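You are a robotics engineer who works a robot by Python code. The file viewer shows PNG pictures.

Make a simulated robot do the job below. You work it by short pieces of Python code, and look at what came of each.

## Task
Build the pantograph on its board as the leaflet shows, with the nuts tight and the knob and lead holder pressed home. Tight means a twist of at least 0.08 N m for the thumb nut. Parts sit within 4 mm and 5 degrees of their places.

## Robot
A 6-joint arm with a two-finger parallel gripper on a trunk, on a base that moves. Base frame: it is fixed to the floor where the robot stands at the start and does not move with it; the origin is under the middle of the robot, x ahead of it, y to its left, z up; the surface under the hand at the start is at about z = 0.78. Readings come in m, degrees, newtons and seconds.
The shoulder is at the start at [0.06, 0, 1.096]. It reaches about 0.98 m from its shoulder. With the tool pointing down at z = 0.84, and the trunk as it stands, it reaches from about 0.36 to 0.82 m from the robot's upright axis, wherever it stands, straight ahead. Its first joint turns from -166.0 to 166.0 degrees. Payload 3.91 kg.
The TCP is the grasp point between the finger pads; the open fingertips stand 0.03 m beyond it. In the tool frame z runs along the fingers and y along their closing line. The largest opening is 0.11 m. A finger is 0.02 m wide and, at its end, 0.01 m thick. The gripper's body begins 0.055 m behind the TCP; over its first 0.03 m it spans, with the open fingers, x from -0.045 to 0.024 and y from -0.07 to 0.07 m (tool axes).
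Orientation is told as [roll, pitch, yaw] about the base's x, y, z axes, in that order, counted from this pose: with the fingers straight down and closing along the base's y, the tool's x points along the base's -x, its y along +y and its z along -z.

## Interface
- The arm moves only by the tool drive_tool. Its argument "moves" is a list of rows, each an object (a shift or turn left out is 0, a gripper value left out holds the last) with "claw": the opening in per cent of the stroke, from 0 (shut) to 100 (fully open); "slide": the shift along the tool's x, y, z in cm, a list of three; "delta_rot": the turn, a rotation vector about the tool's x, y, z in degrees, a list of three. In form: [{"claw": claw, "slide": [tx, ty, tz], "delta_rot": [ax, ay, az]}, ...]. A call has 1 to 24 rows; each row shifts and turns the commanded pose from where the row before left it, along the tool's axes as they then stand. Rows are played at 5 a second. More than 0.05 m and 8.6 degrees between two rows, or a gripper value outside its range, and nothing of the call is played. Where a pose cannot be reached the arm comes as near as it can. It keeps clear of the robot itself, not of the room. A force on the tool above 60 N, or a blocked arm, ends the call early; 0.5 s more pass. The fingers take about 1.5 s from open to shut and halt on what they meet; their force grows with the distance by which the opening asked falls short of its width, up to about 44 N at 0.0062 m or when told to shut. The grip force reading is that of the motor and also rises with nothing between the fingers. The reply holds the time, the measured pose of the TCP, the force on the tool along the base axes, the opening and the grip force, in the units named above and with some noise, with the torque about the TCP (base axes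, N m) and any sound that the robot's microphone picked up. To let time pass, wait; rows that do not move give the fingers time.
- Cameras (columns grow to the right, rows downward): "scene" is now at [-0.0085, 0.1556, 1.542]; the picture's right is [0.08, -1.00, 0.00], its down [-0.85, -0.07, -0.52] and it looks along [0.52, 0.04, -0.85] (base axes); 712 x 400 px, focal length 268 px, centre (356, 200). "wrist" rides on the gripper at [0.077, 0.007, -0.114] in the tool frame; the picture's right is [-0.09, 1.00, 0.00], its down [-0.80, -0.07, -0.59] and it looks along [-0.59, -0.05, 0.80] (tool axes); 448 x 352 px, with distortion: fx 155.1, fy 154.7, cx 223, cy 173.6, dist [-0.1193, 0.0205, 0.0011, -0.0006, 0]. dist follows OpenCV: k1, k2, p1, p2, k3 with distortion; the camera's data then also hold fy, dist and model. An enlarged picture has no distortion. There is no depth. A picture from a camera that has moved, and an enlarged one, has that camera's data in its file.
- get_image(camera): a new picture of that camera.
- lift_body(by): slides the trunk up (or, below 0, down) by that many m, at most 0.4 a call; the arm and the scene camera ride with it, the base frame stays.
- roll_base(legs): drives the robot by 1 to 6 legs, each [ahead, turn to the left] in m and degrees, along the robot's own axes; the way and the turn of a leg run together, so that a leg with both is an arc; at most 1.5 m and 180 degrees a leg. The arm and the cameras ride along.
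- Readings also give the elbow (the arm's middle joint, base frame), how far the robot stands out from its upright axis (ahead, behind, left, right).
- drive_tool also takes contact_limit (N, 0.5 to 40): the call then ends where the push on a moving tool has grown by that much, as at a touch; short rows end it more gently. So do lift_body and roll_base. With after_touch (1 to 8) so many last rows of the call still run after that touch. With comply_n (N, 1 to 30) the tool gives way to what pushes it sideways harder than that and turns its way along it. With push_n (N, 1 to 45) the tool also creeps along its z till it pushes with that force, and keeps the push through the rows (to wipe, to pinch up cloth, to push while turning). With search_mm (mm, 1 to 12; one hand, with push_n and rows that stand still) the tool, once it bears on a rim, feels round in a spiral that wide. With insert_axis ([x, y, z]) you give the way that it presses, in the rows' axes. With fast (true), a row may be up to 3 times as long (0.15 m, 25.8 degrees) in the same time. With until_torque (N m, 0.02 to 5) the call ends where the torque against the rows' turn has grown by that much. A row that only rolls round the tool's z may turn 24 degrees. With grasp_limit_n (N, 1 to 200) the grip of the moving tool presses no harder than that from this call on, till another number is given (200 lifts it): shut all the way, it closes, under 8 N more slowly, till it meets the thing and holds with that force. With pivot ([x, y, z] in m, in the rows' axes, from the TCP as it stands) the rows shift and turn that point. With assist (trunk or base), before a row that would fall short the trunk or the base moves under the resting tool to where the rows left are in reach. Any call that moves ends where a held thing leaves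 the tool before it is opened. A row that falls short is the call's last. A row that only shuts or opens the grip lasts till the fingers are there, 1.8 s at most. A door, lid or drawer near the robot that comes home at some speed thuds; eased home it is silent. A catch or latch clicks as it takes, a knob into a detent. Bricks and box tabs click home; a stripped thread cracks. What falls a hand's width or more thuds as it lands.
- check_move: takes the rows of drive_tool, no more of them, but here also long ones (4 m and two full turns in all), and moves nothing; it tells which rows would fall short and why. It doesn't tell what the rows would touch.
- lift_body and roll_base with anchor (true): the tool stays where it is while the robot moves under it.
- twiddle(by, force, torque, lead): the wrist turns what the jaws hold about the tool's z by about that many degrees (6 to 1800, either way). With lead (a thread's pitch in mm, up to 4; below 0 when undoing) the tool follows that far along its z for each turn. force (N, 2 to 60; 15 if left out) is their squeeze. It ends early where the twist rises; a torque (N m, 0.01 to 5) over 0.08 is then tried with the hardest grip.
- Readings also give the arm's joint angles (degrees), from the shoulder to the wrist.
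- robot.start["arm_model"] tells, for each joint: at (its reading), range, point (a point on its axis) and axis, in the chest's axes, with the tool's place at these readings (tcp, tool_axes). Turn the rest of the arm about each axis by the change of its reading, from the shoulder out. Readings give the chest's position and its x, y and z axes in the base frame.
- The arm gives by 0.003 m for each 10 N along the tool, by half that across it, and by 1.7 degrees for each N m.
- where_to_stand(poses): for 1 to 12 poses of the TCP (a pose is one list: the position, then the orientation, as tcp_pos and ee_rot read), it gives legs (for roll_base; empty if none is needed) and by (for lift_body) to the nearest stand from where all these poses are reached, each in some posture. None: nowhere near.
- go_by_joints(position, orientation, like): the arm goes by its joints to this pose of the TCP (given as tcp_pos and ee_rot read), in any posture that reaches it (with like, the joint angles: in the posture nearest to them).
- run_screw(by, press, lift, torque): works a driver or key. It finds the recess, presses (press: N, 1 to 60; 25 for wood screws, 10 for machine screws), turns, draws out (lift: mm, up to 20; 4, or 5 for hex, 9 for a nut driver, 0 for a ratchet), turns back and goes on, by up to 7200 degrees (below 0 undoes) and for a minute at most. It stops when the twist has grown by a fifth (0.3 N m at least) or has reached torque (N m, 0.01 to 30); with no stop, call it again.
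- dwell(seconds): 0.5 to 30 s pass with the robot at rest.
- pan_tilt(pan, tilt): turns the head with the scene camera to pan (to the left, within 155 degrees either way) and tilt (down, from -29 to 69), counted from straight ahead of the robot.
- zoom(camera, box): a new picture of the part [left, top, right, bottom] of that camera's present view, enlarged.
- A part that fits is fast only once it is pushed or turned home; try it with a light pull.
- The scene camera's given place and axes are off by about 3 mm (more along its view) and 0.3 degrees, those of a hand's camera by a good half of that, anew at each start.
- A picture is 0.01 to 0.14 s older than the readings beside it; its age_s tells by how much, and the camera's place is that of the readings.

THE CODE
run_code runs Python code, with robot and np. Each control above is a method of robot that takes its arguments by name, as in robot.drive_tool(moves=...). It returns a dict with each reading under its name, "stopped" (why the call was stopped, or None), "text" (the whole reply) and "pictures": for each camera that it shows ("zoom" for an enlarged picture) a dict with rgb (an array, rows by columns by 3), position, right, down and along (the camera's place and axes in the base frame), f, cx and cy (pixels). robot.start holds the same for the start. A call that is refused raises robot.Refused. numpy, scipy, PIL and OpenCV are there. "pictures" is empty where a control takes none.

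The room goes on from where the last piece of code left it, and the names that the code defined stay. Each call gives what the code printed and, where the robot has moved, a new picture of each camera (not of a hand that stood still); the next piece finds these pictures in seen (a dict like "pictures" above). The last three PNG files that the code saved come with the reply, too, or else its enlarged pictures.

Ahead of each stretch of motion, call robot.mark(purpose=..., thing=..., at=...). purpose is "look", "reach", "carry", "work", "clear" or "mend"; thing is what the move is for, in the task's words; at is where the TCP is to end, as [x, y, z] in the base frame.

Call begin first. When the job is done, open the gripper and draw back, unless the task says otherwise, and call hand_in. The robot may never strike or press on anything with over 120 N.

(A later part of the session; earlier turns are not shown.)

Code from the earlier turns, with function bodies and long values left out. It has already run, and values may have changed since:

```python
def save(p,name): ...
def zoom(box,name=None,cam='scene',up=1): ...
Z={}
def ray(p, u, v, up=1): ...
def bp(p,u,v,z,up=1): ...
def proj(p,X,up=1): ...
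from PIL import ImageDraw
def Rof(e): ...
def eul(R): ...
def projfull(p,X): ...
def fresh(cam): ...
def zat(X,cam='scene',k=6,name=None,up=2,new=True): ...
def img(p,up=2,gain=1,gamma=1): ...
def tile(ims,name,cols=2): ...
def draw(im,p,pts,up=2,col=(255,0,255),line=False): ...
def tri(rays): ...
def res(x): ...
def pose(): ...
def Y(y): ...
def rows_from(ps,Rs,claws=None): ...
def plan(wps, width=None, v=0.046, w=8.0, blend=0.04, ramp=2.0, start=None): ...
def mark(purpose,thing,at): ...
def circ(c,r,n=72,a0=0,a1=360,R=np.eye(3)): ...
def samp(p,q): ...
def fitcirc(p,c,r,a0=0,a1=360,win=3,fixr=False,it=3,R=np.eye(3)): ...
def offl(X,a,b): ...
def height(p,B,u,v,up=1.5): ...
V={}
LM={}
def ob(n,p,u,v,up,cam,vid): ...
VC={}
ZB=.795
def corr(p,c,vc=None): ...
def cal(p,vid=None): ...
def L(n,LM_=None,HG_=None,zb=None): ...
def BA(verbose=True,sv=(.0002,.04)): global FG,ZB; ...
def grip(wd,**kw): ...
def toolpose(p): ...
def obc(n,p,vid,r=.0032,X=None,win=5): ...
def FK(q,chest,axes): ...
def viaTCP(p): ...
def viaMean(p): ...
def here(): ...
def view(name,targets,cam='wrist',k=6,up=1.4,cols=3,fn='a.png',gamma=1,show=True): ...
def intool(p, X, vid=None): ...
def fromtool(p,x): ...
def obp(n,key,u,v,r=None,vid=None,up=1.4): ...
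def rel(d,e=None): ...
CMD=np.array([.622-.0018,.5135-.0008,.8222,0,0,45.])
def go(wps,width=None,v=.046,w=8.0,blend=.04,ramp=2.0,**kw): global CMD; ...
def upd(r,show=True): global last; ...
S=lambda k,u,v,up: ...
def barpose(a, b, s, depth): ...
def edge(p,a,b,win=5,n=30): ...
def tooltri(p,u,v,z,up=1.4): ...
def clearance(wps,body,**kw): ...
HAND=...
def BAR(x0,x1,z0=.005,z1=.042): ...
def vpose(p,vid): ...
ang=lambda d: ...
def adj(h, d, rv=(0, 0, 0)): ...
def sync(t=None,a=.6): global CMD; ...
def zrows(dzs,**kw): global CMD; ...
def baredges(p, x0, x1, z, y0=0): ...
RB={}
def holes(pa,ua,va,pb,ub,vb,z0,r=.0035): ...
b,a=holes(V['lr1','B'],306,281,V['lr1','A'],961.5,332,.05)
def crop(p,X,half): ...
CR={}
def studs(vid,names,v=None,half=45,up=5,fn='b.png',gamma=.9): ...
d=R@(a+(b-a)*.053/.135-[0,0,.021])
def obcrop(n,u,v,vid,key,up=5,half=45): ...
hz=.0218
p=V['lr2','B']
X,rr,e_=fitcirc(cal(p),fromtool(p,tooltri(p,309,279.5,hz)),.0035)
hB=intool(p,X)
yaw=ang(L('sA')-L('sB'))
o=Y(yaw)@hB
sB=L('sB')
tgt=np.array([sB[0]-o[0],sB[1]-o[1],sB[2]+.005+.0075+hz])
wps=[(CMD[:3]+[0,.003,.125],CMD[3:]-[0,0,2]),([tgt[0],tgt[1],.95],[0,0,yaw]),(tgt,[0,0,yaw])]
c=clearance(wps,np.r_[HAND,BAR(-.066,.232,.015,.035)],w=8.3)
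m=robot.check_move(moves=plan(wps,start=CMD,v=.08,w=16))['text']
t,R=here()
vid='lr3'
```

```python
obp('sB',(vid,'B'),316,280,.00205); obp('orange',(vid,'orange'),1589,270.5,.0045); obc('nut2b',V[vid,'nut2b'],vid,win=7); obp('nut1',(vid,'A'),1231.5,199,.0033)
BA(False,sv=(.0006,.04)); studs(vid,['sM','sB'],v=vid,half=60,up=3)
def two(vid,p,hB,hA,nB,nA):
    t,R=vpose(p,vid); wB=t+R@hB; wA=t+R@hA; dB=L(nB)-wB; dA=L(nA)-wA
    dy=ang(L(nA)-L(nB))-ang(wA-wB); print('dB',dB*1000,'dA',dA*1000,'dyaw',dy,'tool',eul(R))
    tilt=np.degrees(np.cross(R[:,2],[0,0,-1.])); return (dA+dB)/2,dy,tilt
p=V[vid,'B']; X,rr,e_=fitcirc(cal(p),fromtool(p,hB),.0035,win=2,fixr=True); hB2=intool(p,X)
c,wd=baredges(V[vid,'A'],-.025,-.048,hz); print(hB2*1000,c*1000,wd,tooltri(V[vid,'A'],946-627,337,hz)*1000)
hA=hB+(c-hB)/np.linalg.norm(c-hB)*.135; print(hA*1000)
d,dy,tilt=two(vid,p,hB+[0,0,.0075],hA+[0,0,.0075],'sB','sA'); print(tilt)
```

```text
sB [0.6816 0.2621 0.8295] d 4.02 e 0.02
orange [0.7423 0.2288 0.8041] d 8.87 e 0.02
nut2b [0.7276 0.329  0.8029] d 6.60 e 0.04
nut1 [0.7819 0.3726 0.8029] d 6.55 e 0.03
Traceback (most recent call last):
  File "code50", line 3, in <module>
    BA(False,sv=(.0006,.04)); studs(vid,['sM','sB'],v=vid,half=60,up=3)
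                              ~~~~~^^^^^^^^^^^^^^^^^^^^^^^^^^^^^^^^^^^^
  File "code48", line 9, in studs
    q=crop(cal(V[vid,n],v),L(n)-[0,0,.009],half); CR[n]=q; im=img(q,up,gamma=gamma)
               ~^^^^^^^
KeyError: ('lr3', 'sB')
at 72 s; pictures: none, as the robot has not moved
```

```python
studs(vid,['sM'],v=vid,half=60,up=3)
def two(vid,p,hB,hA,nB,nA):
    t,R=vpose(p,vid); wB=t+R@hB; wA=t+R@hA; dB=L(nB)-wB; dA=L(nA)-wA
    dy=ang(L(nA)-L(nB))-ang(wA-wB); print('dB',dB*1000,'dA',dA*1000,'dyaw',dy,'tool',eul(R))
    tilt=np.degrees(np.cross(R[:,2],[0,0,-1.])); return (dA+dB)/2,dy,tilt
p=V[vid,'B']; X,rr,e_=fitcirc(cal(p),fromtool(p,hB),.0035,win=2,fixr=True); hB2=intool(p,X)
c,wd=baredges(V[vid,'A'],-.025,-.048,hz); print(hB2*1000,c*1000,wd,tooltri(V[vid,'A'],946-627,337,hz)*1000)
hA=hB+(c-hB)/np.linalg.norm(c-hB)*.135; print(hA*1000)
d,dy,tilt=two(vid,p,hB+[0,0,.0075],hA+[0,0,.0075],'sB','sA'); print(tilt)
```

```text
[82.0334 -0.2898 21.8007] [-36.4722   0.0628  21.8   ] 0.019493321719990627 [-49.8737   0.6155  21.8   ]
[-52.9238   0.1371  21.8   ]
dB [-0.0427  0.351  -4.3622] dA [ 0.7492 -0.6758 -5.7163] dyaw -0.5348061650781233 tool [-0.0383 -0.5747 24.2462]
[-0.2011  0.5398  0.    ]
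at 72 s; pictures: b.png
```

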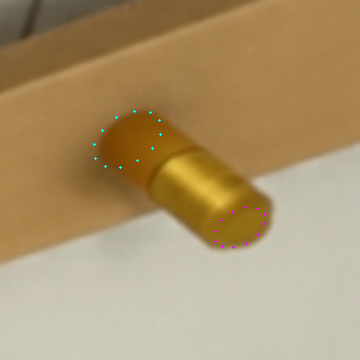

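```python
hB=(hB+hB2)/2; hm=(hA+hB)/2+[0,0,.0075]
d,dy,tilt=two(vid,p,hB+[0,0,.0075],hA+[0,0,.0075],'sB','sA')
r=go([adj(hm,[d[0],d[1],-.003],tilt*.65+[0,0,dy])],v=.003,ramp=0)
def locate(vid,names,extra={}):
    view(vid,{n:L(n) for n in names},k=5,show=False)
    for n in names:
        q=cal(V[vid,n]); X,r_,e_=fitcirc(q,L(n),{'orange':.0045}.get(n,.0033),win=7)
        if e_<.1 and abs(r_-{'orange':.0045}.get(n,.0033))<.0003: ob(n,V[vid,n],*proj(q,X),1,'wrist',vid)
        else: print('bad',n,X,r_,e_)
t,R=here(); vid='lr4'
locate(vid,['orange','nut2b','nut1'])
view(vid,{'B':t+R@hB},k=6,up=1)
obc('sB',V[vid,'B'],vid,r=.00205,X=fromtool(V[vid,'B'],hB+[0,0,.0095]),win=3)
BA(False,sv=(.0006,.04))
d,dy,tilt=two(vid,V[vid,'B'],hB+[0,0,.0075],hA+[0,0,.0075],'sB','sA')
```

```text
dB [-0.0241  0.2594 -4.3621] dA [ 0.7492 -0.6758 -5.7163] dyaw -0.4961276045582572 tool [-0.0383 -0.5747 24.2462]
t 72.8 tcp [0.7569, 0.2959, 0.8613] rot [-0.1, 0.1, 23.7] F [0.1, 0.4, -0.2] T [0.04, 0.0, 0.01] w 0.019 g 43.8 stop None {}
   est [0.7579 0.2954 0.8613] [-0.1799  0.1256 23.6725] err mm [ 0.2 -0.   0.5]
sB [0.6828 0.2622 0.8302] d 4.06 e 0.01
dB [-0.0552  0.1483 -1.9853] dA [ 0.2055  0.4438 -1.6511] dyaw 0.06965260312922439 tool [-0.1844  0.1414 23.6852]
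at 73 s; pictures: scene, wrist, a.png
```

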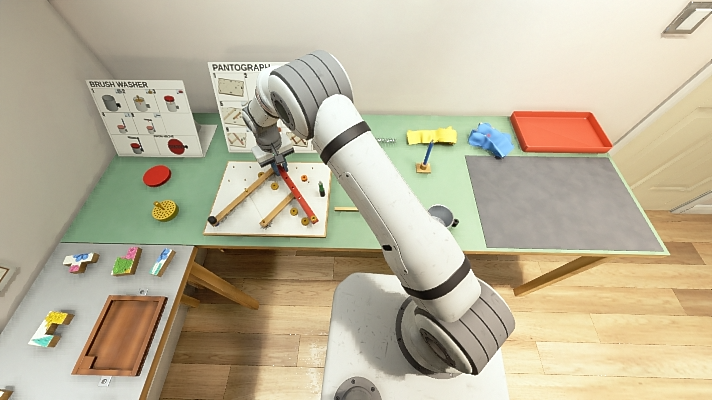

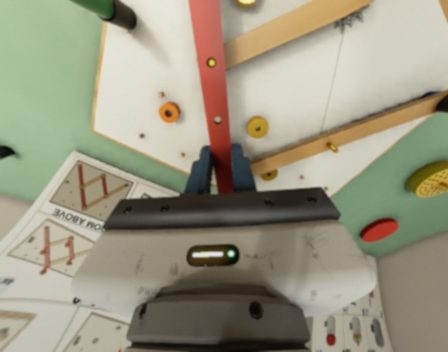

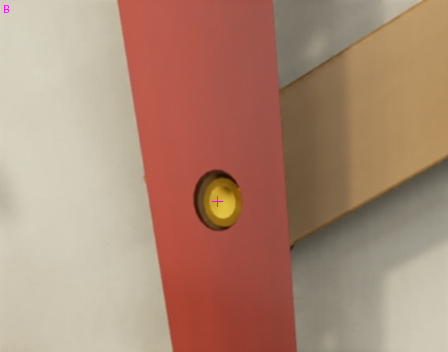

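```python
z0=here()[0][2]
r=go([rel([d[0],d[1],-.001]),rel([d[0],d[1],-.022])],v=.003,blend=.0005,ramp=1,contact_limit=4)
t,R=here(); print('down',(z0-t[2])*1000)
view('lr5',{'B':t+R@hB,'A':t+R@[-.03,0,.021]},k=6,up=1)
view('lr5s',{'sA':L('sA'),'sB':L('sB')},cam='scene',k=12,up=1,fn='b.png',cols=2)
```

```text
t 74.6 tcp [0.756, 0.2965, 0.8495] rot [-0.1, 0.0, 23.8] F [-0.6, -0.2, 1.2] T [0.06, -0.08, 0.02] w 0.019 g 43.9 stop stopped in row 7: the force on the tool changed by as much as was asked; the commanded pose now lies on the row's line, as far along as the tool got {}
   est [0.757  0.2965 0.8499] [-0.175  -0.0931 23.8022] err mm [-0.7  0.7 11.1]
down 11.401171222556794
at 75 s; pictures: scene, wrist, a.png, b.png
```

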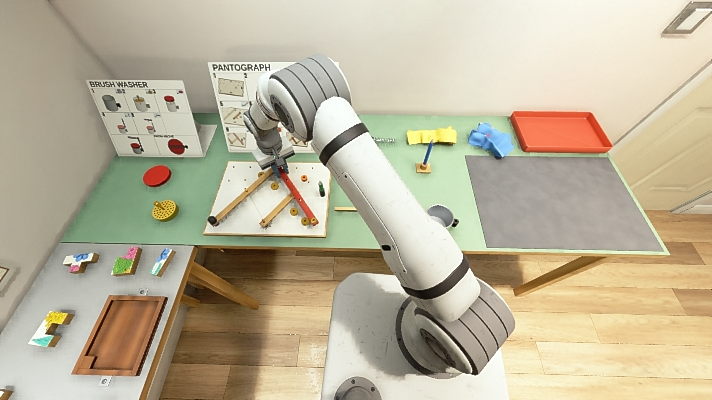

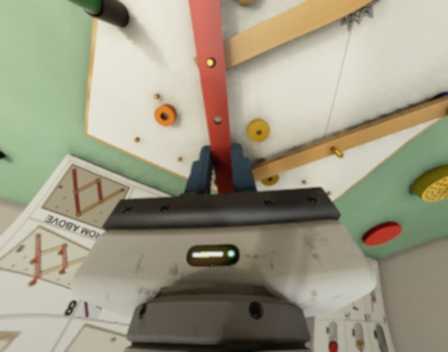

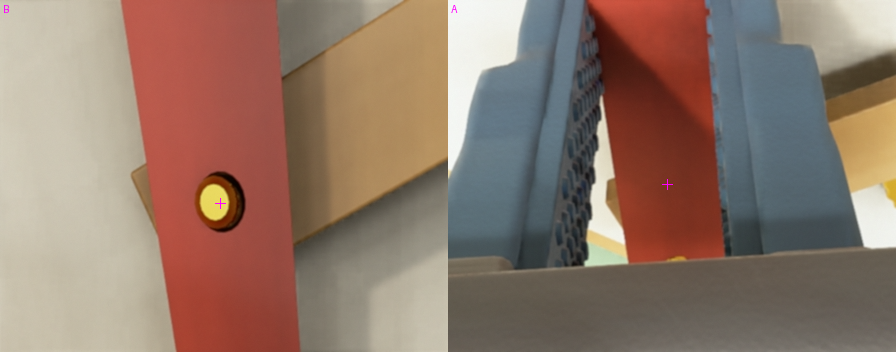

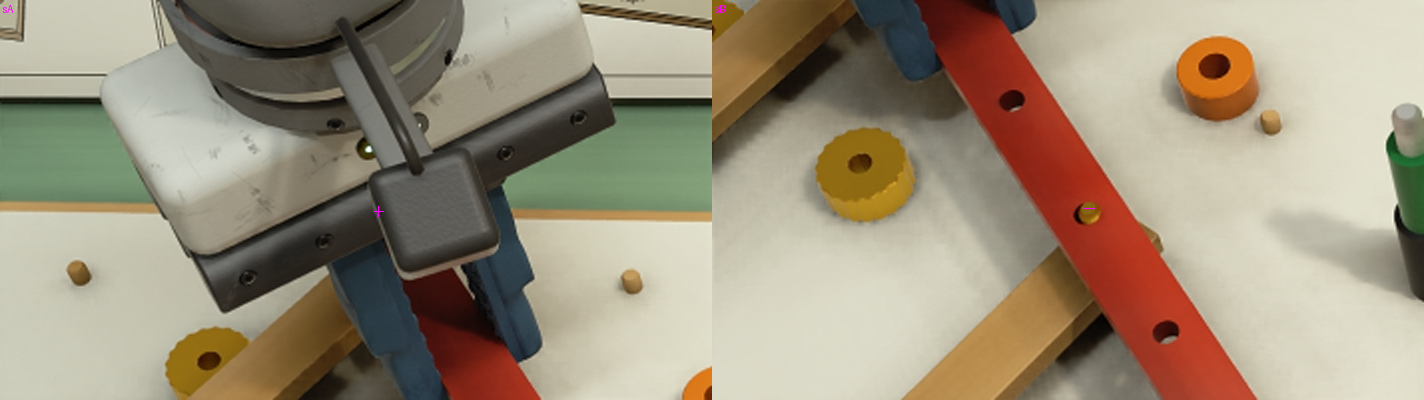

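```python
vid='lr5'; locate(vid,['orange','nut2b']); BA(False,sv=(.0006,.04))
p=V[vid,'B']
d,dy,tilt=two(vid,p,hB+[0,0,.0075],hA+[0,0,.0075],'sB','sA')
X,rr,e_=fitcirc(cal(p),fromtool(p,tooltri(p,214,202,hz-.002,1)),.00205); print(intool(p,X)*1000,hB*1000, 'stud now',(X+VC[vid][:3]-L('sB'))*1000)
```

```text
dB [ 0.3103 -0.6497  9.3761] dA [ 0.673  -0.5777  9.1737] dyaw -0.03463225533653613 tool [-0.1772 -0.0863 23.7967]
[82.1711 -1.1191 19.7999] [82.0541 -0.381  21.8005] stud now [-0.1312 -0.0408  0.1258]
at 75 s; pictures: 339_zoom.png, 340_zoom.png
```

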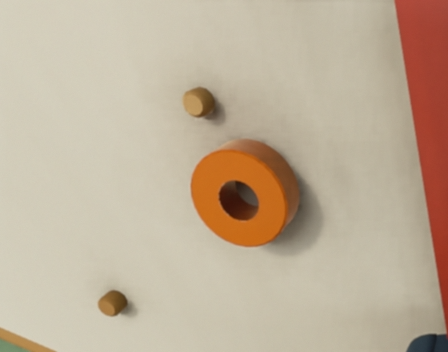

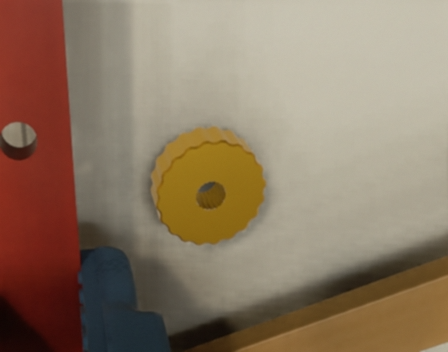

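```python
z0=here()[0][2]
r=go([rel([d[0],d[1],0]),rel([d[0],d[1],-.012])],v=.002,blend=.0002,ramp=1,contact_limit=6)
t,R=here(); print('down',(z0-t[2])*1000)
vid='lr6'; locate(vid,['orange','nut2b']); view(vid,{'B':t+R@hB},k=6,up=1); BA(False,sv=(.0006,.04))
d,dy,tilt=two(vid,V[vid,'B'],hB+[0,0,.0075],hA+[0,0,.0075],'sB','sA')
view('lr6s',{'sB':L('sB')},cam='scene',k=12,up=1,fn='b.png',cols=2)
```

```text
t 76.9 tcp [0.7557, 0.2961, 0.8409] rot [-0.1, 0.0, 23.8] F [-0.3, -0.1, 1.6] T [0.01, -0.09, -0.01] w 0.019 g 43.6 stop stopped in row 8: the force on the tool changed by as much as was asked; the commanded pose now lies on the row's line, as far along as the tool got {}
   est [0.7565 0.2957 0.8415] [-0.177   0.0067 23.7403] err mm [-1.7  0.6  4.1]
down 8.418054415554765
dB [-0.0537  0.1116 17.7113] dA [ 0.2329  0.3008 17.7229] dyaw 0.0239124986576833 tool [-0.1848  0.0044 23.7399]
at 77 s; pictures: scene, wrist, a.png, b.png
```

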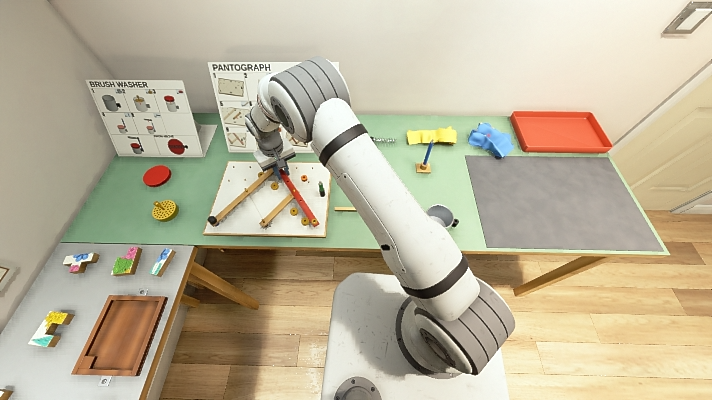

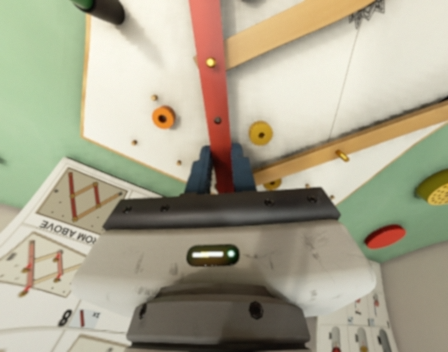

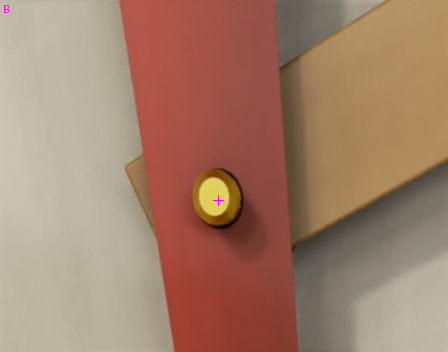

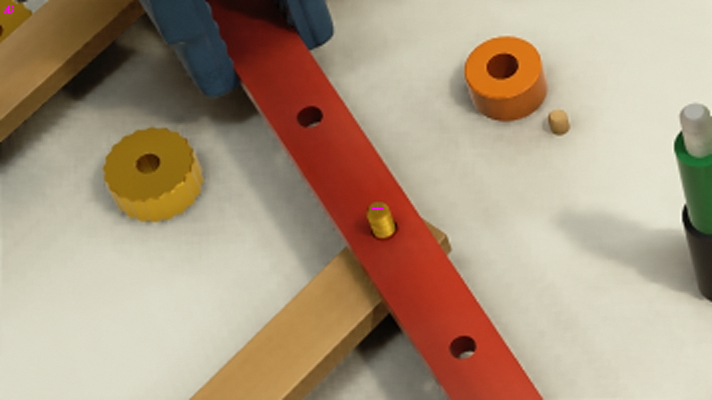

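```python
mark('clear','long red bar',CMD[:3]+[0,0,.05]); grip(.033); sync()
t,R=here()
view('lr7',{'B':t+R@hB,'A':t+R@[-.03,0,.021]},k=6,up=1)
dE=(L('sB')-L('sA')); dE/=np.linalg.norm(dE)
view('lr7s',{'E':L('sB')+dE*.135+[0,0,-.0075]},cam='scene',k=9,up=1,fn='b.png',cols=2)
```

```text
t 77.4 tcp [0.7562, 0.2961, 0.8407] rot [0.2, 0.3, 23.7] F [-1.6, 0.1, -0.2] T [-0.02, 0.0, 0.02] w 0.0328 g 0.1 stop None {'mean force': [-0.09, 0.04, 0.14]}
at 77 s; pictures: scene, wrist, a.png, b.png
```

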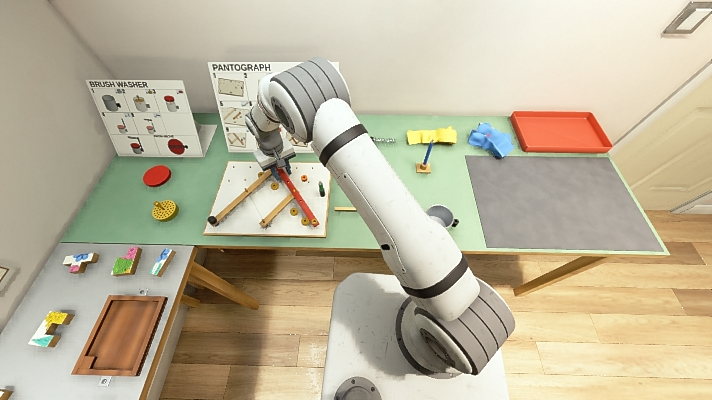

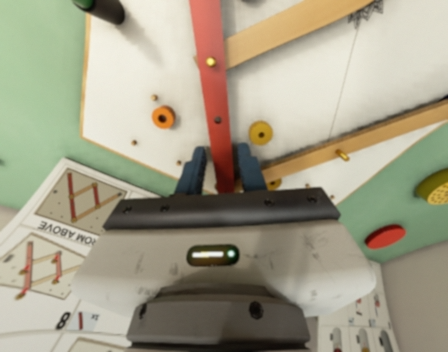

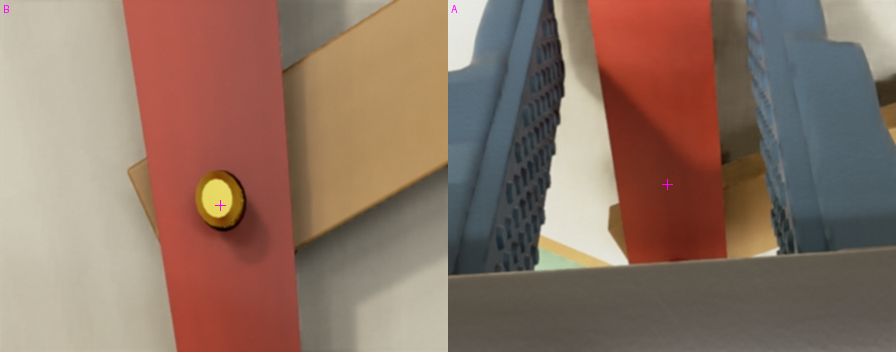

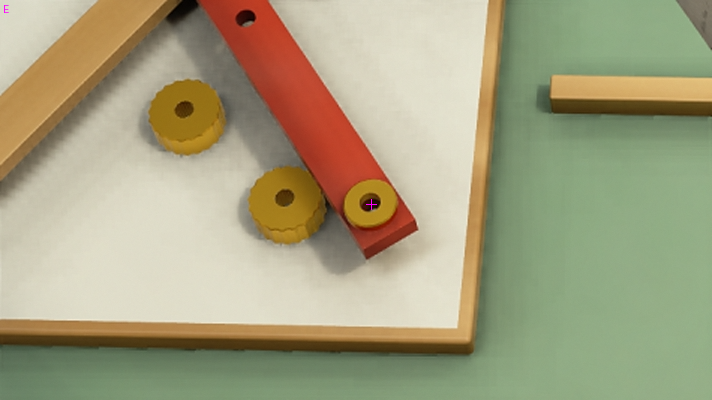

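```python
q=cal(Z['r'],'s0'); f=RB['sr_far']-RB['sr_near']; f/=np.linalg.norm(f)
print('far rail',[(bp(q,u,v,.7925,2)-RB['sr_near'])@f for u,v in [(770,273),(772,251)]],'near rail',(bp(q,725,457,.7925,2)-RB['sr_near'])@f)
g,e=barpose(RB['sr_near'],RB['sr_far'],.075,.008); print(g,e)
wps=[(CMD[:3]+[0,0,.11],[0,0,23]),(g+[0,.01,.125],e),(g+[0,0,.028],e)]
c=clearance(wps,HAND); m=robot.check_move(moves=plan(wps+[(g,e)],start=CMD))['text']; print(c,m)
assert min(c[1].values())>.03 and m.startswith('every')
mark('reach','short red bar',g)
r=go(wps)
view('sr1',{'B':RB['sr_near'],'A':RB['sr_far']-[.02,0,0]},k=5)
view('sr1s',{'A':L('A')+[-.06,0,.02]},cam='scene',k=7,up=1.3,fn='c.png',cols=2)
view('sr1s',{n:L(n) for n in ['sA','sB','sM','sT']},cam='scene',k=12,show=False); studs('sr1s',['sA','sB','sM','sT'],v='sw1s',up=3)
```

```text
far rail [np.float64(0.10679617349958219), np.float64(0.11648323520843355)] near rail 0.026921618231243335
[0.6383 0.0161 0.822 ] [  0.      -0.     -11.6184]
(13, {'rod': 0.138, 'holder': 0.051, 'leaflet': 0.094}) every row is in reach
t 80.4 tcp [0.6384, 0.015, 0.8497] rot [0.1, -0.2, -11.5] F [-0.3, 0.4, 0.0] T [0.02, 0.01, 0.0] w 0.0328 g 0.0 stop None {}
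   est [0.6391 0.0143 0.8498] [ -0.0746  -0.3196 -11.5226] err mm [ 0.8 -1.7 -0.2]
at 80 s; pictures: scene, wrist, a.png, c.png, b.png
```

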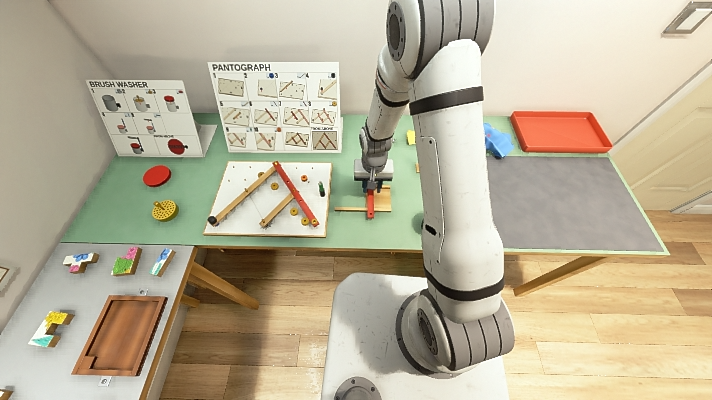

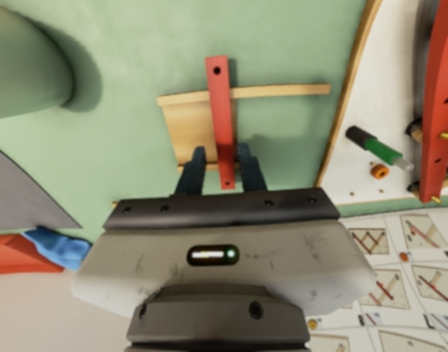

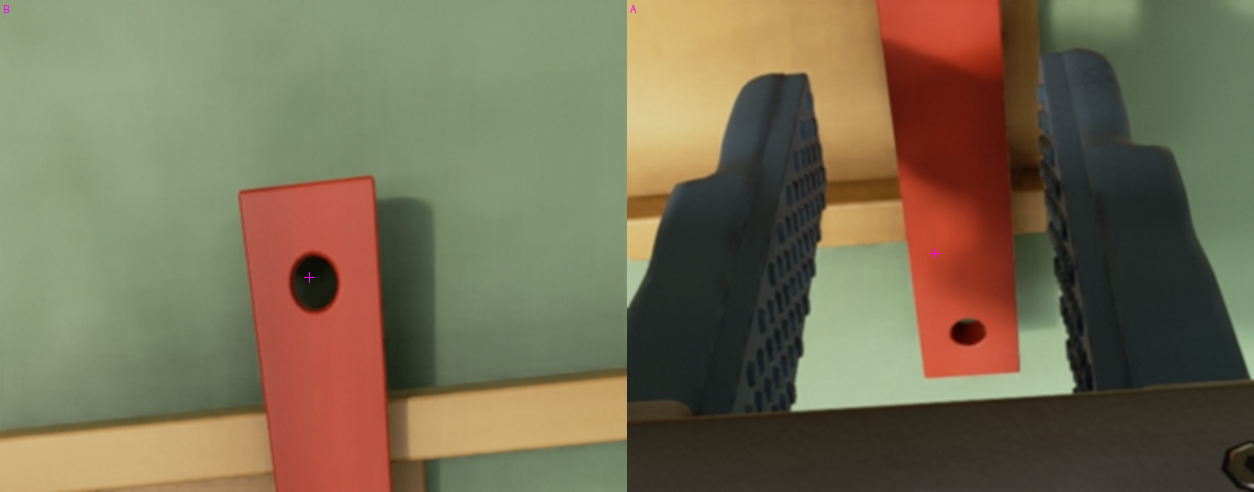

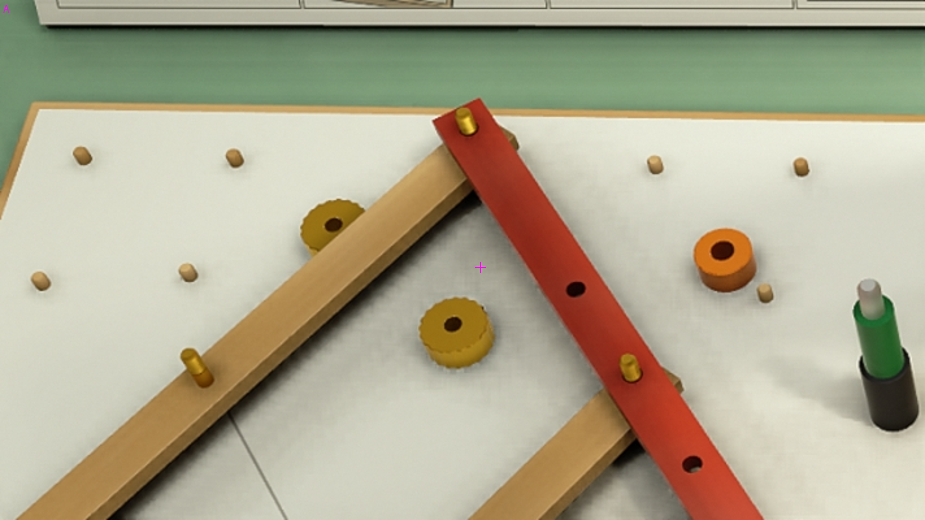

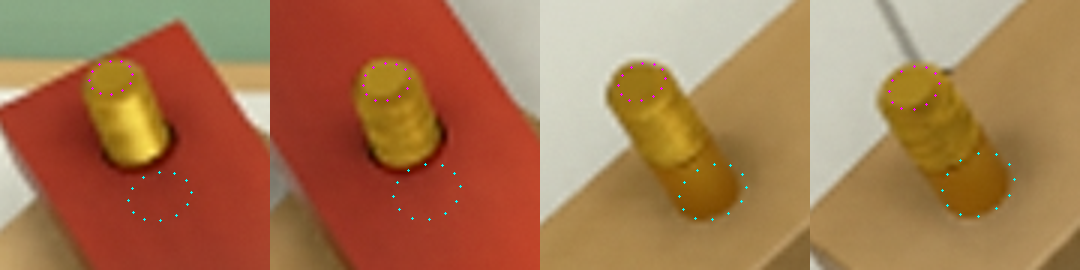

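```python
b,a=holes(V['sr1','B'],314.5,282.5,V['sr1','A'],968,332,.05,r=.0037); print(b*1000,a*1000)
t,R=toolpose(V['sr1','B']); d=R@(a+(b-a)*.058/.135-[0,0,.0215]); print(d*1000); assert abs(d[2]+.029)<.004
r=go([rel(d,CMD[3:]+[0,.1,ang(R@(a-b))-eul(R)[2]])],v=.012,ramp=1)
r=grip(.012)
t,R=here(); view('sr2',{'B':t+R@[.077,0,.021],'A':t+R@[-.04,0,.021]},k=5,show=False)
hz=.0215; p=V['sr2','B']; X,rr,e_=fitcirc(cal(p),fromtool(p,[.077,0,hz]),.0037,win=10,it=5); hB=intool(p,X)
print(hB*1000,rr,e_,baredges(p,.07,.055,hz),baredges(V['sr2','A'],-.025,-.048,hz))
assert e_<.1 and .017<r['width']<.021
yaw=ang(L('sM')-L('sT'))-.15; o=Y(yaw)@hB; sB=L('sT'); tgt=np.array([sB[0]-o[0],sB[1]-o[1],sB[2]+.004+.0075+hz])
sync()
wps=[(CMD[:3]+[0,0,.12],CMD[3:]),([tgt[0],tgt[1],.94],[0,0,yaw]),(tgt,[0,0,yaw])]
c=clearance(wps,np.r_[HAND,BAR(-.07,.09,.015,.035)]); print(c); assert min(c[1].values())>.03
mark('carry','short red bar',tgt-[0,0,.022])
r=go(wps)
t,R=here(); vid='sr3'
locate(vid,['nut3b','nut4','nut2b'])
view(vid,{'B':t+R@hB,'A':t+R@[-.03,0,.021],'sB':L('sB')},k=5)
```

```text
[75.4821  2.312  50.2817] [-59.5177   2.2863  50.2817]
[  2.0959   1.8791 -28.7758]
t 81.7 tcp [0.6403, 0.0175, 0.8211] rot [0.0, -0.3, -11.4] F [-0.4, -0.6, -0.3] T [-0.01, 0.0, 0.0] w 0.0328 g 0.0 stop None {}
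   est [0.6403 0.0172 0.8215] [  0.0372  -0.2239 -11.5353] err mm [-0.1 -0.8  0.2]
t 82.4 tcp [0.6404, 0.0175, 0.821] rot [0.0, -0.3, -11.4] F [-0.4, 0.3, 0.0] T [-0.01, -0.01, 0.02] w 0.0189 g 31.1 stop None {'mean force': [-0.07, -0.31, 0.33]}
[76.9061  0.044  21.5004] 0.003728755774919082 0.05201622534086492 (array([0.0625, 0.0001, 0.0215]), np.float64(0.01970520912060287)) (array([-0.0365,  0.    ,  0.0215]), np.float64(0.019739472765380225))
(14, {'rod': 0.138, 'holder': 0.034, 'leaflet': 0.156})
t 85.7 tcp [0.6585, 0.3908, 0.8609] rot [0.0, -0.2, 23.8] F [0.3, 0.7, 0.3] T [-0.01, -0.04, -0.01] w 0.0185 g 44.1 stop None {}
   est [0.6594 0.3911 0.8613] [ 0.0337 -0.1529 23.7398] err mm [-0.4  0.2 -1.6]
at 86 s; pictures: scene, wrist, a.png
```

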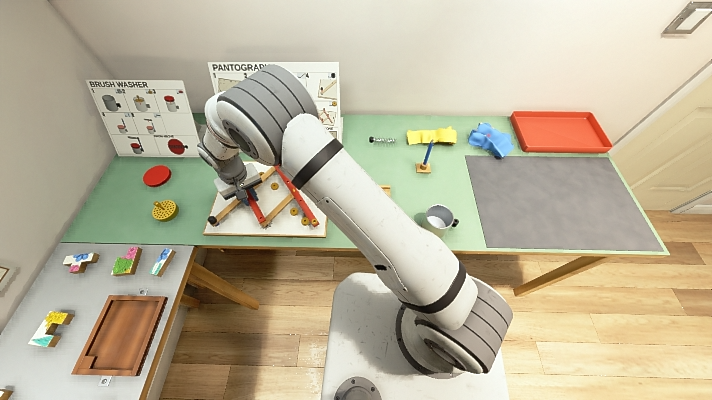

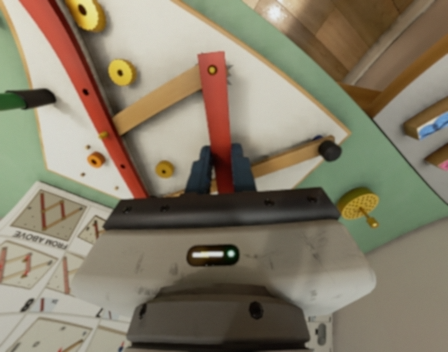

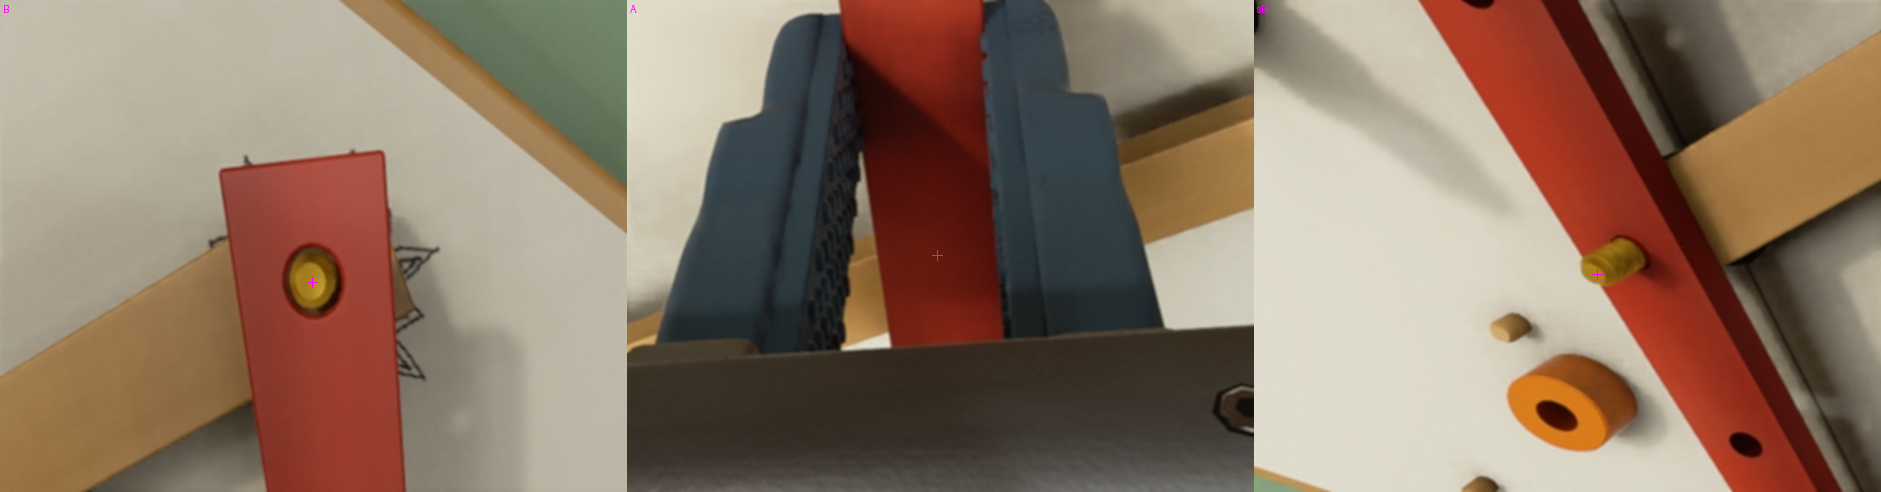

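```python
obp('sT',(vid,'B'),311.5,281,.00205); obp('orange',(vid,'sB'),1557,416,.0045)
BA(False,sv=(.0006,.04))
p=V[vid,'B']; X,rr,e_=fitcirc(cal(p),fromtool(p,hB),.0037,win=2); hB=intool(p,X)
c,wd=baredges(V[vid,'A'],-.025,-.048,hz); hA=hB+(c-hB)/np.linalg.norm(c-hB)*.135; print(hB*1000,hA*1000)
d,dy,tilt=two(vid,p,hB+[0,0,.0075],hA+[0,0,.0075],'sT','sM')
assert np.linalg.norm(d[:2])<.002 and abs(dy)<.5
z0=here()[0][2]; p1,e1=adj((hA+hB)/2,[d[0],d[1],-.0005],[0,0,dy])
r=go([(p1,e1),(p1+[0,0,d[2]-.020],e1)],v=.003,blend=.0003,ramp=1,contact_limit=5)
t,R=here(); print('down',(z0-t[2])*1000)
vid='sr4'; locate(vid,['nut3b','nut2b','orange']); view(vid,{'B':t+R@hB,'A':t+R@[-.03,0,.021]},k=6,up=1); BA(False,sv=(.0006,.04))
d,dy,tilt=two(vid,V[vid,'B'],hB+[0,0,.0075],hA+[0,0,.0075],'sT','sM')
```

```text
sT [0.5894 0.3595 0.8299] d 4.07 e 0.01
orange [0.7432 0.2277 0.8039] d 8.72 e 0.04
[76.9768  0.081  21.5002] [-58.0232   0.0459  21.5   ]
dB [ 0.458  -0.7656 -2.3073] dA [ 0.3425 -0.4641 -2.6184] dyaw 0.1368579426248786 tool [ 0.0403 -0.1319 23.7576]
t 87.7 tcp [0.6583, 0.3899, 0.8494] rot [0.0, -0.3, 23.8] F [-0.1, 0.6, 0.2] T [0.0, 0.0, 0.03] w 0.0185 g 44.0 stop stopped in row 8: the force on the tool changed by as much as was asked; the commanded pose now lies on the row's line, as far along as the tool got {}
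   est [0.6591 0.3904 0.8489] [ 0.0806 -0.157  23.7602] err mm [-1.1  0.1  9. ]
down 12.3501992151539
dB [ 0.5344  0.5923 10.028 ] dA [0.4298 0.8739 9.6683] dyaw 0.12723365340195514 tool [ 0.0725 -0.1526 23.7653]
at 88 s; pictures: scene, wrist, a.png
```

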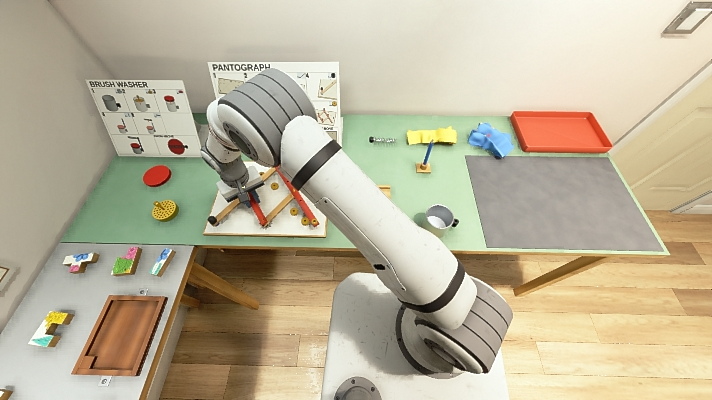

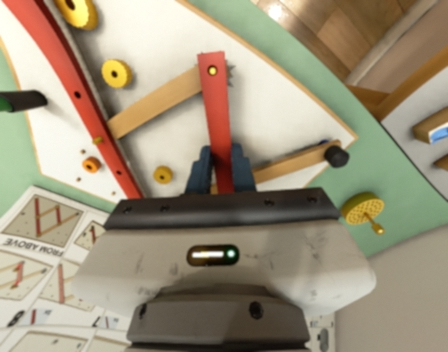

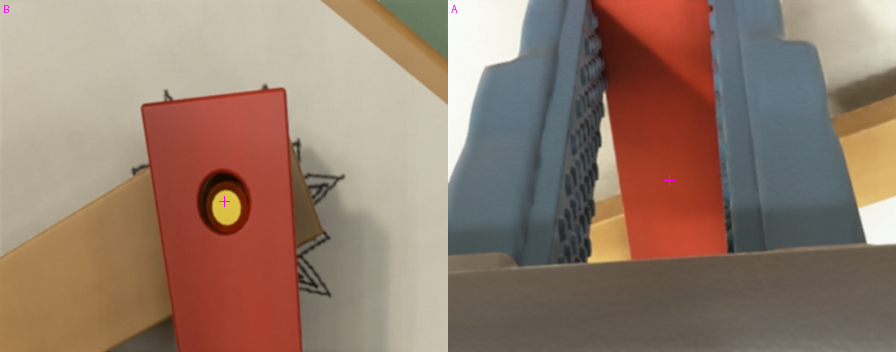

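```python
z0=here()[0][2]
r=go([rel([d[0]*.9,d[1]*.7,0]),rel([d[0]*.9,d[1]*.7,-.011])],v=.002,blend=.0002,ramp=1,contact_limit=6)
t,R=here(); print('down',(z0-t[2])*1000)
vid='sr5'; locate(vid,['nut3b','nut2b','orange']); view(vid,{'B':t+R@hB},k=6,up=1); BA(False,sv=(.0006,.04))
d,dy,tilt=two(vid,V[vid,'B'],hB+[0,0,.0075],hA+[0,0,.0075],'sT','sM')
```

```text
t 89.7 tcp [0.6598, 0.3919, 0.8425] rot [-0.1, -0.6, 23.7] F [-0.4, 0.7, 1.7] T [0.01, -0.08, -0.01] w 0.0185 g 43.9 stop stopped in row 7: the force on the tool changed by as much as was asked; the commanded pose now lies on the row's line, as far along as the tool got {}
   est [0.6607 0.3912 0.8423] [-0.1181 -0.3437 23.7103] err mm [0.1 0.4 4.9]
down 6.623149825804475
dB [-1.2383  0.2161 16.6838] dA [-1.3707  0.5801 15.9539] dyaw 0.1640056470613125 tool [-0.1515 -0.3096 23.7243]
at 90 s; pictures: scene, wrist, a.png
```

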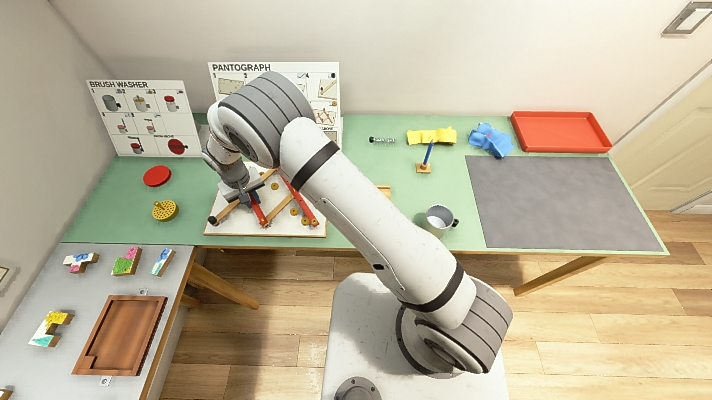

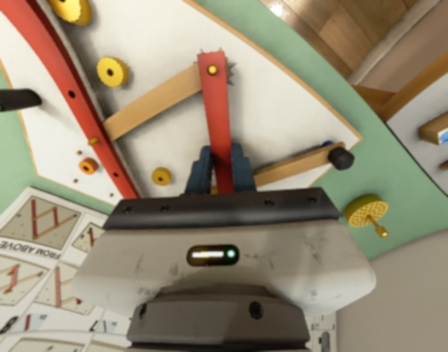

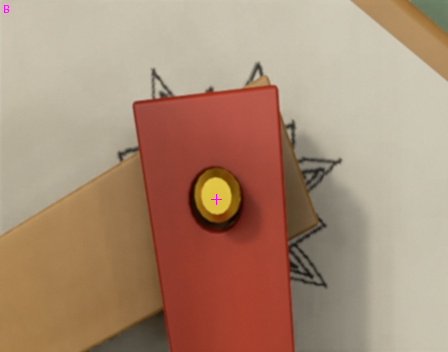

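```python
mark('clear','short red bar',CMD[:3]+[0,0,.03]); grip(.036); sync()
X=L('nut2b'); g=np.array([X[0],X[1],ZB+.0325]); e=[0,0,70]
mark('reach','thumb nut',g)
r=go([(CMD[:3]+[0,0,.036],[0,0,25]),([g[0],g[1],.877],[0,0,68]),(g,e)],v=.03,blend=.018)
vid='n1a'; view(vid,{'nut2b':X,'sM':L('sM'),'sT':L('sT')},k=5)
```

```text
t 90.6 tcp [0.6601, 0.3908, 0.8425] rot [0.2, 0.0, 23.7] F [-0.2, -0.3, -0.6] T [-0.02, 0.0, -0.01] w 0.0356 g 0.1 stop None {'mean force': [-0.39, -0.08, 1.14]}
t 93.0 tcp [0.7266, 0.3303, 0.824] rot [0.0, 0.3, 70.2] F [0.1, -0.3, 0.8] T [0.01, -0.02, 0.01] w 0.0356 g 0.1 stop None {}
   est [0.7267 0.3299 0.8239] [-0.0691  0.2701 70.1166] err mm [-1.4  1.  -0.4]
at 93 s; pictures: scene, wrist, a.png
```

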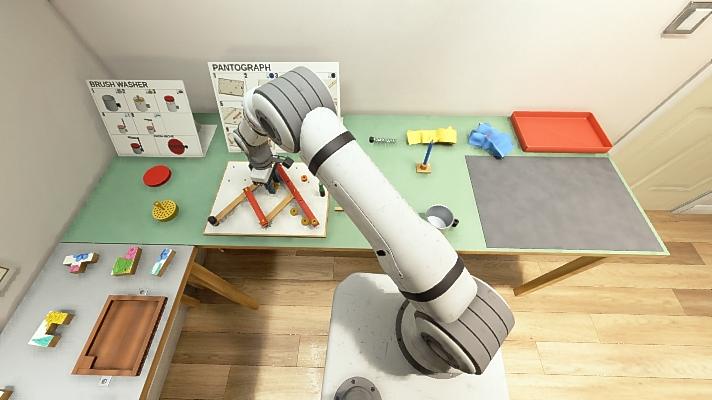

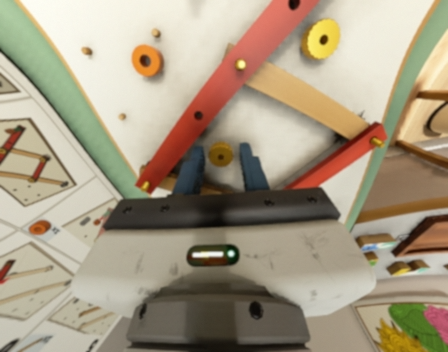

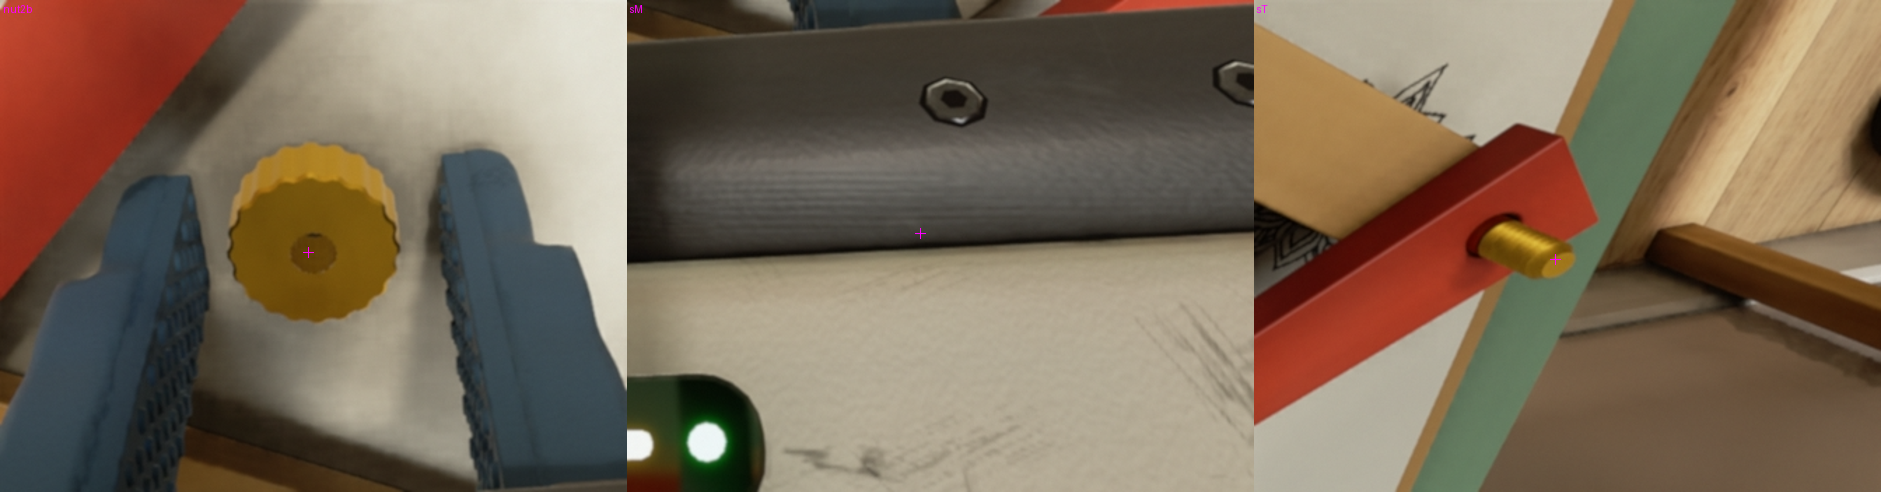

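```python
obp('nut2b',(vid,'nut2b'),313,253,.0033); locate(vid,['orange','nut3b']); BA(False,sv=(.0006,.04))
t,R=vpose(V[vid,'nut2b'],vid); nt=R.T@(L('nut2b')-t); print('nut top in tool',nt*1000); sync(t)
def heldnut(name,nt,r=.0033,win=8):
    t,R=here(); view(name,{'n':t+R@(nt+[0,0,.012])},k=6,show=False); p=V[name,'n']
    X,rr,e_=fitcirc(cal(p),fromtool(p,[nt[0],0,nt[2]]),r,win=win,it=4); h=intool(p,X); print('held',h*1000,'d %.2f e %.2f'%(rr*2000,e_)); return h
r=grip(.020); held=heldnut('n1b',nt)
assert .021<r['width']<.026
S_=L('sM'); yw=95; o=Y(yw)@(held+[0,0,.011]); tgt=S_-o
mark('carry','thumb nut',tgt)
r=go([(np.r_[CMD[:2],tgt[2]+.02],CMD[3:]),(tgt+[0,0,.031],[0,0,yw])],v=.03,blend=.02)
vid='n1c'; locate(vid,['orange','nut3b']); view(vid,{'s':S_},k=6)
```

```text
nut2b [0.7276 0.3294 0.8028] d 6.72 e 0.04
nut top in tool [ 0.1434 -0.9304 20.9174]
t 94.1 tcp [0.7268, 0.3302, 0.824] rot [0.0, 0.3, 70.2] F [-1.0, -0.1, 0.3] T [0.01, -0.01, 0.0] w 0.0234 g 21.5 stop None {'mean force': [0.0, 0.02, 0.28]}
held [-0.0812  0.1007 20.9163] d 6.77 e 0.05
t 96.0 tcp [0.7108, 0.4124, 0.8917] rot [-0.1, -0.1, 95.0] F [0.8, 0.9, 0.2] T [0.01, -0.03, 0.0] w 0.0234 g 21.3 stop None {}
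   est [0.711  0.4133 0.8927] [-0.2368 -0.1992 94.9902] err mm [-1.7 -1.2 -0.2]
bad orange [0.7428 0.2282 0.8039] 0.0039004426245585833 0.2001241574411028
bad nut3b [0.618  0.2705 0.803 ] 0.0031216367780735246 0.14080695500097207
at 96 s; pictures: scene, wrist, a.png
```

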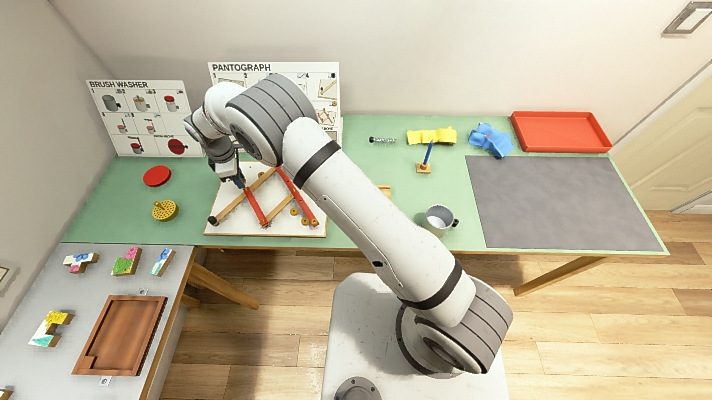

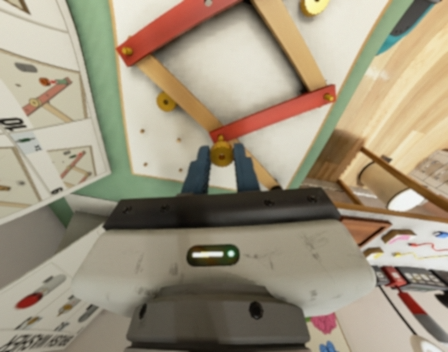

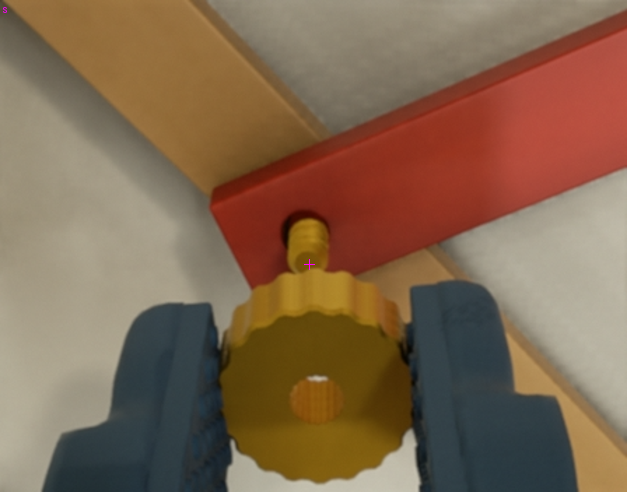

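```python
obp('sM',(vid,'s'),308.5,262); locate(vid,['nut1']); view(vid,{'sA':L('sA'),'sT':L('sT')},k=6,show=False); BA(False,sv=(.0006,.04))
t,R=vpose(V[vid,'s'],vid); hb=held+[0,0,.011]; d=L('sM')-(t+R@hb); d2=bp(cal(V[vid,'s'],vid),308.5,262,L('sM')[2],1.4)-(t+R@hb); print(d*1000,d2*1000)
studs(vid,['sA','sT'],v=vid,half=60,up=3)
d=(d+d2)/2
r=go([adj(hb,d+[0,0,.0025],np.degrees(np.cross(R[:,2],[0,0,-1.]))*.5)],v=.01,ramp=1)
vid='n1d'; locate(vid,['nut1']); view(vid,{'s':S_},k=6); BA(False,sv=(.0006,.04))
t,R=vpose(V[vid,'s'],vid); d=L('sM')-(t+R@hb); print(d*1000)
C1=bp(cal(V['n1c','s'],'n1c'),210,207,L('sM')[2]-.0105,1.4); print(proj(cal(V[vid,'s'],vid),C1,1.4))
```

```text
[  1.7529   1.1515 -31.7078] [  1.7785   1.0666 -31.7078]
t 97.2 tcp [0.7151, 0.4136, 0.8629] rot [-0.2, -0.2, 94.9] F [-0.5, 0.2, -0.3] T [0.0, 0.01, -0.01] w 0.0234 g 20.8 stop None {}
   est [0.7149 0.4147 0.8639] [-0.2093 -0.2915 94.9007] err mm [ 0.4 -1.   0.2]
[-2.1034  0.062  -1.7292]
[193.7774 204.1909]
at 97 s; pictures: scene, wrist, b.png, a.png
```

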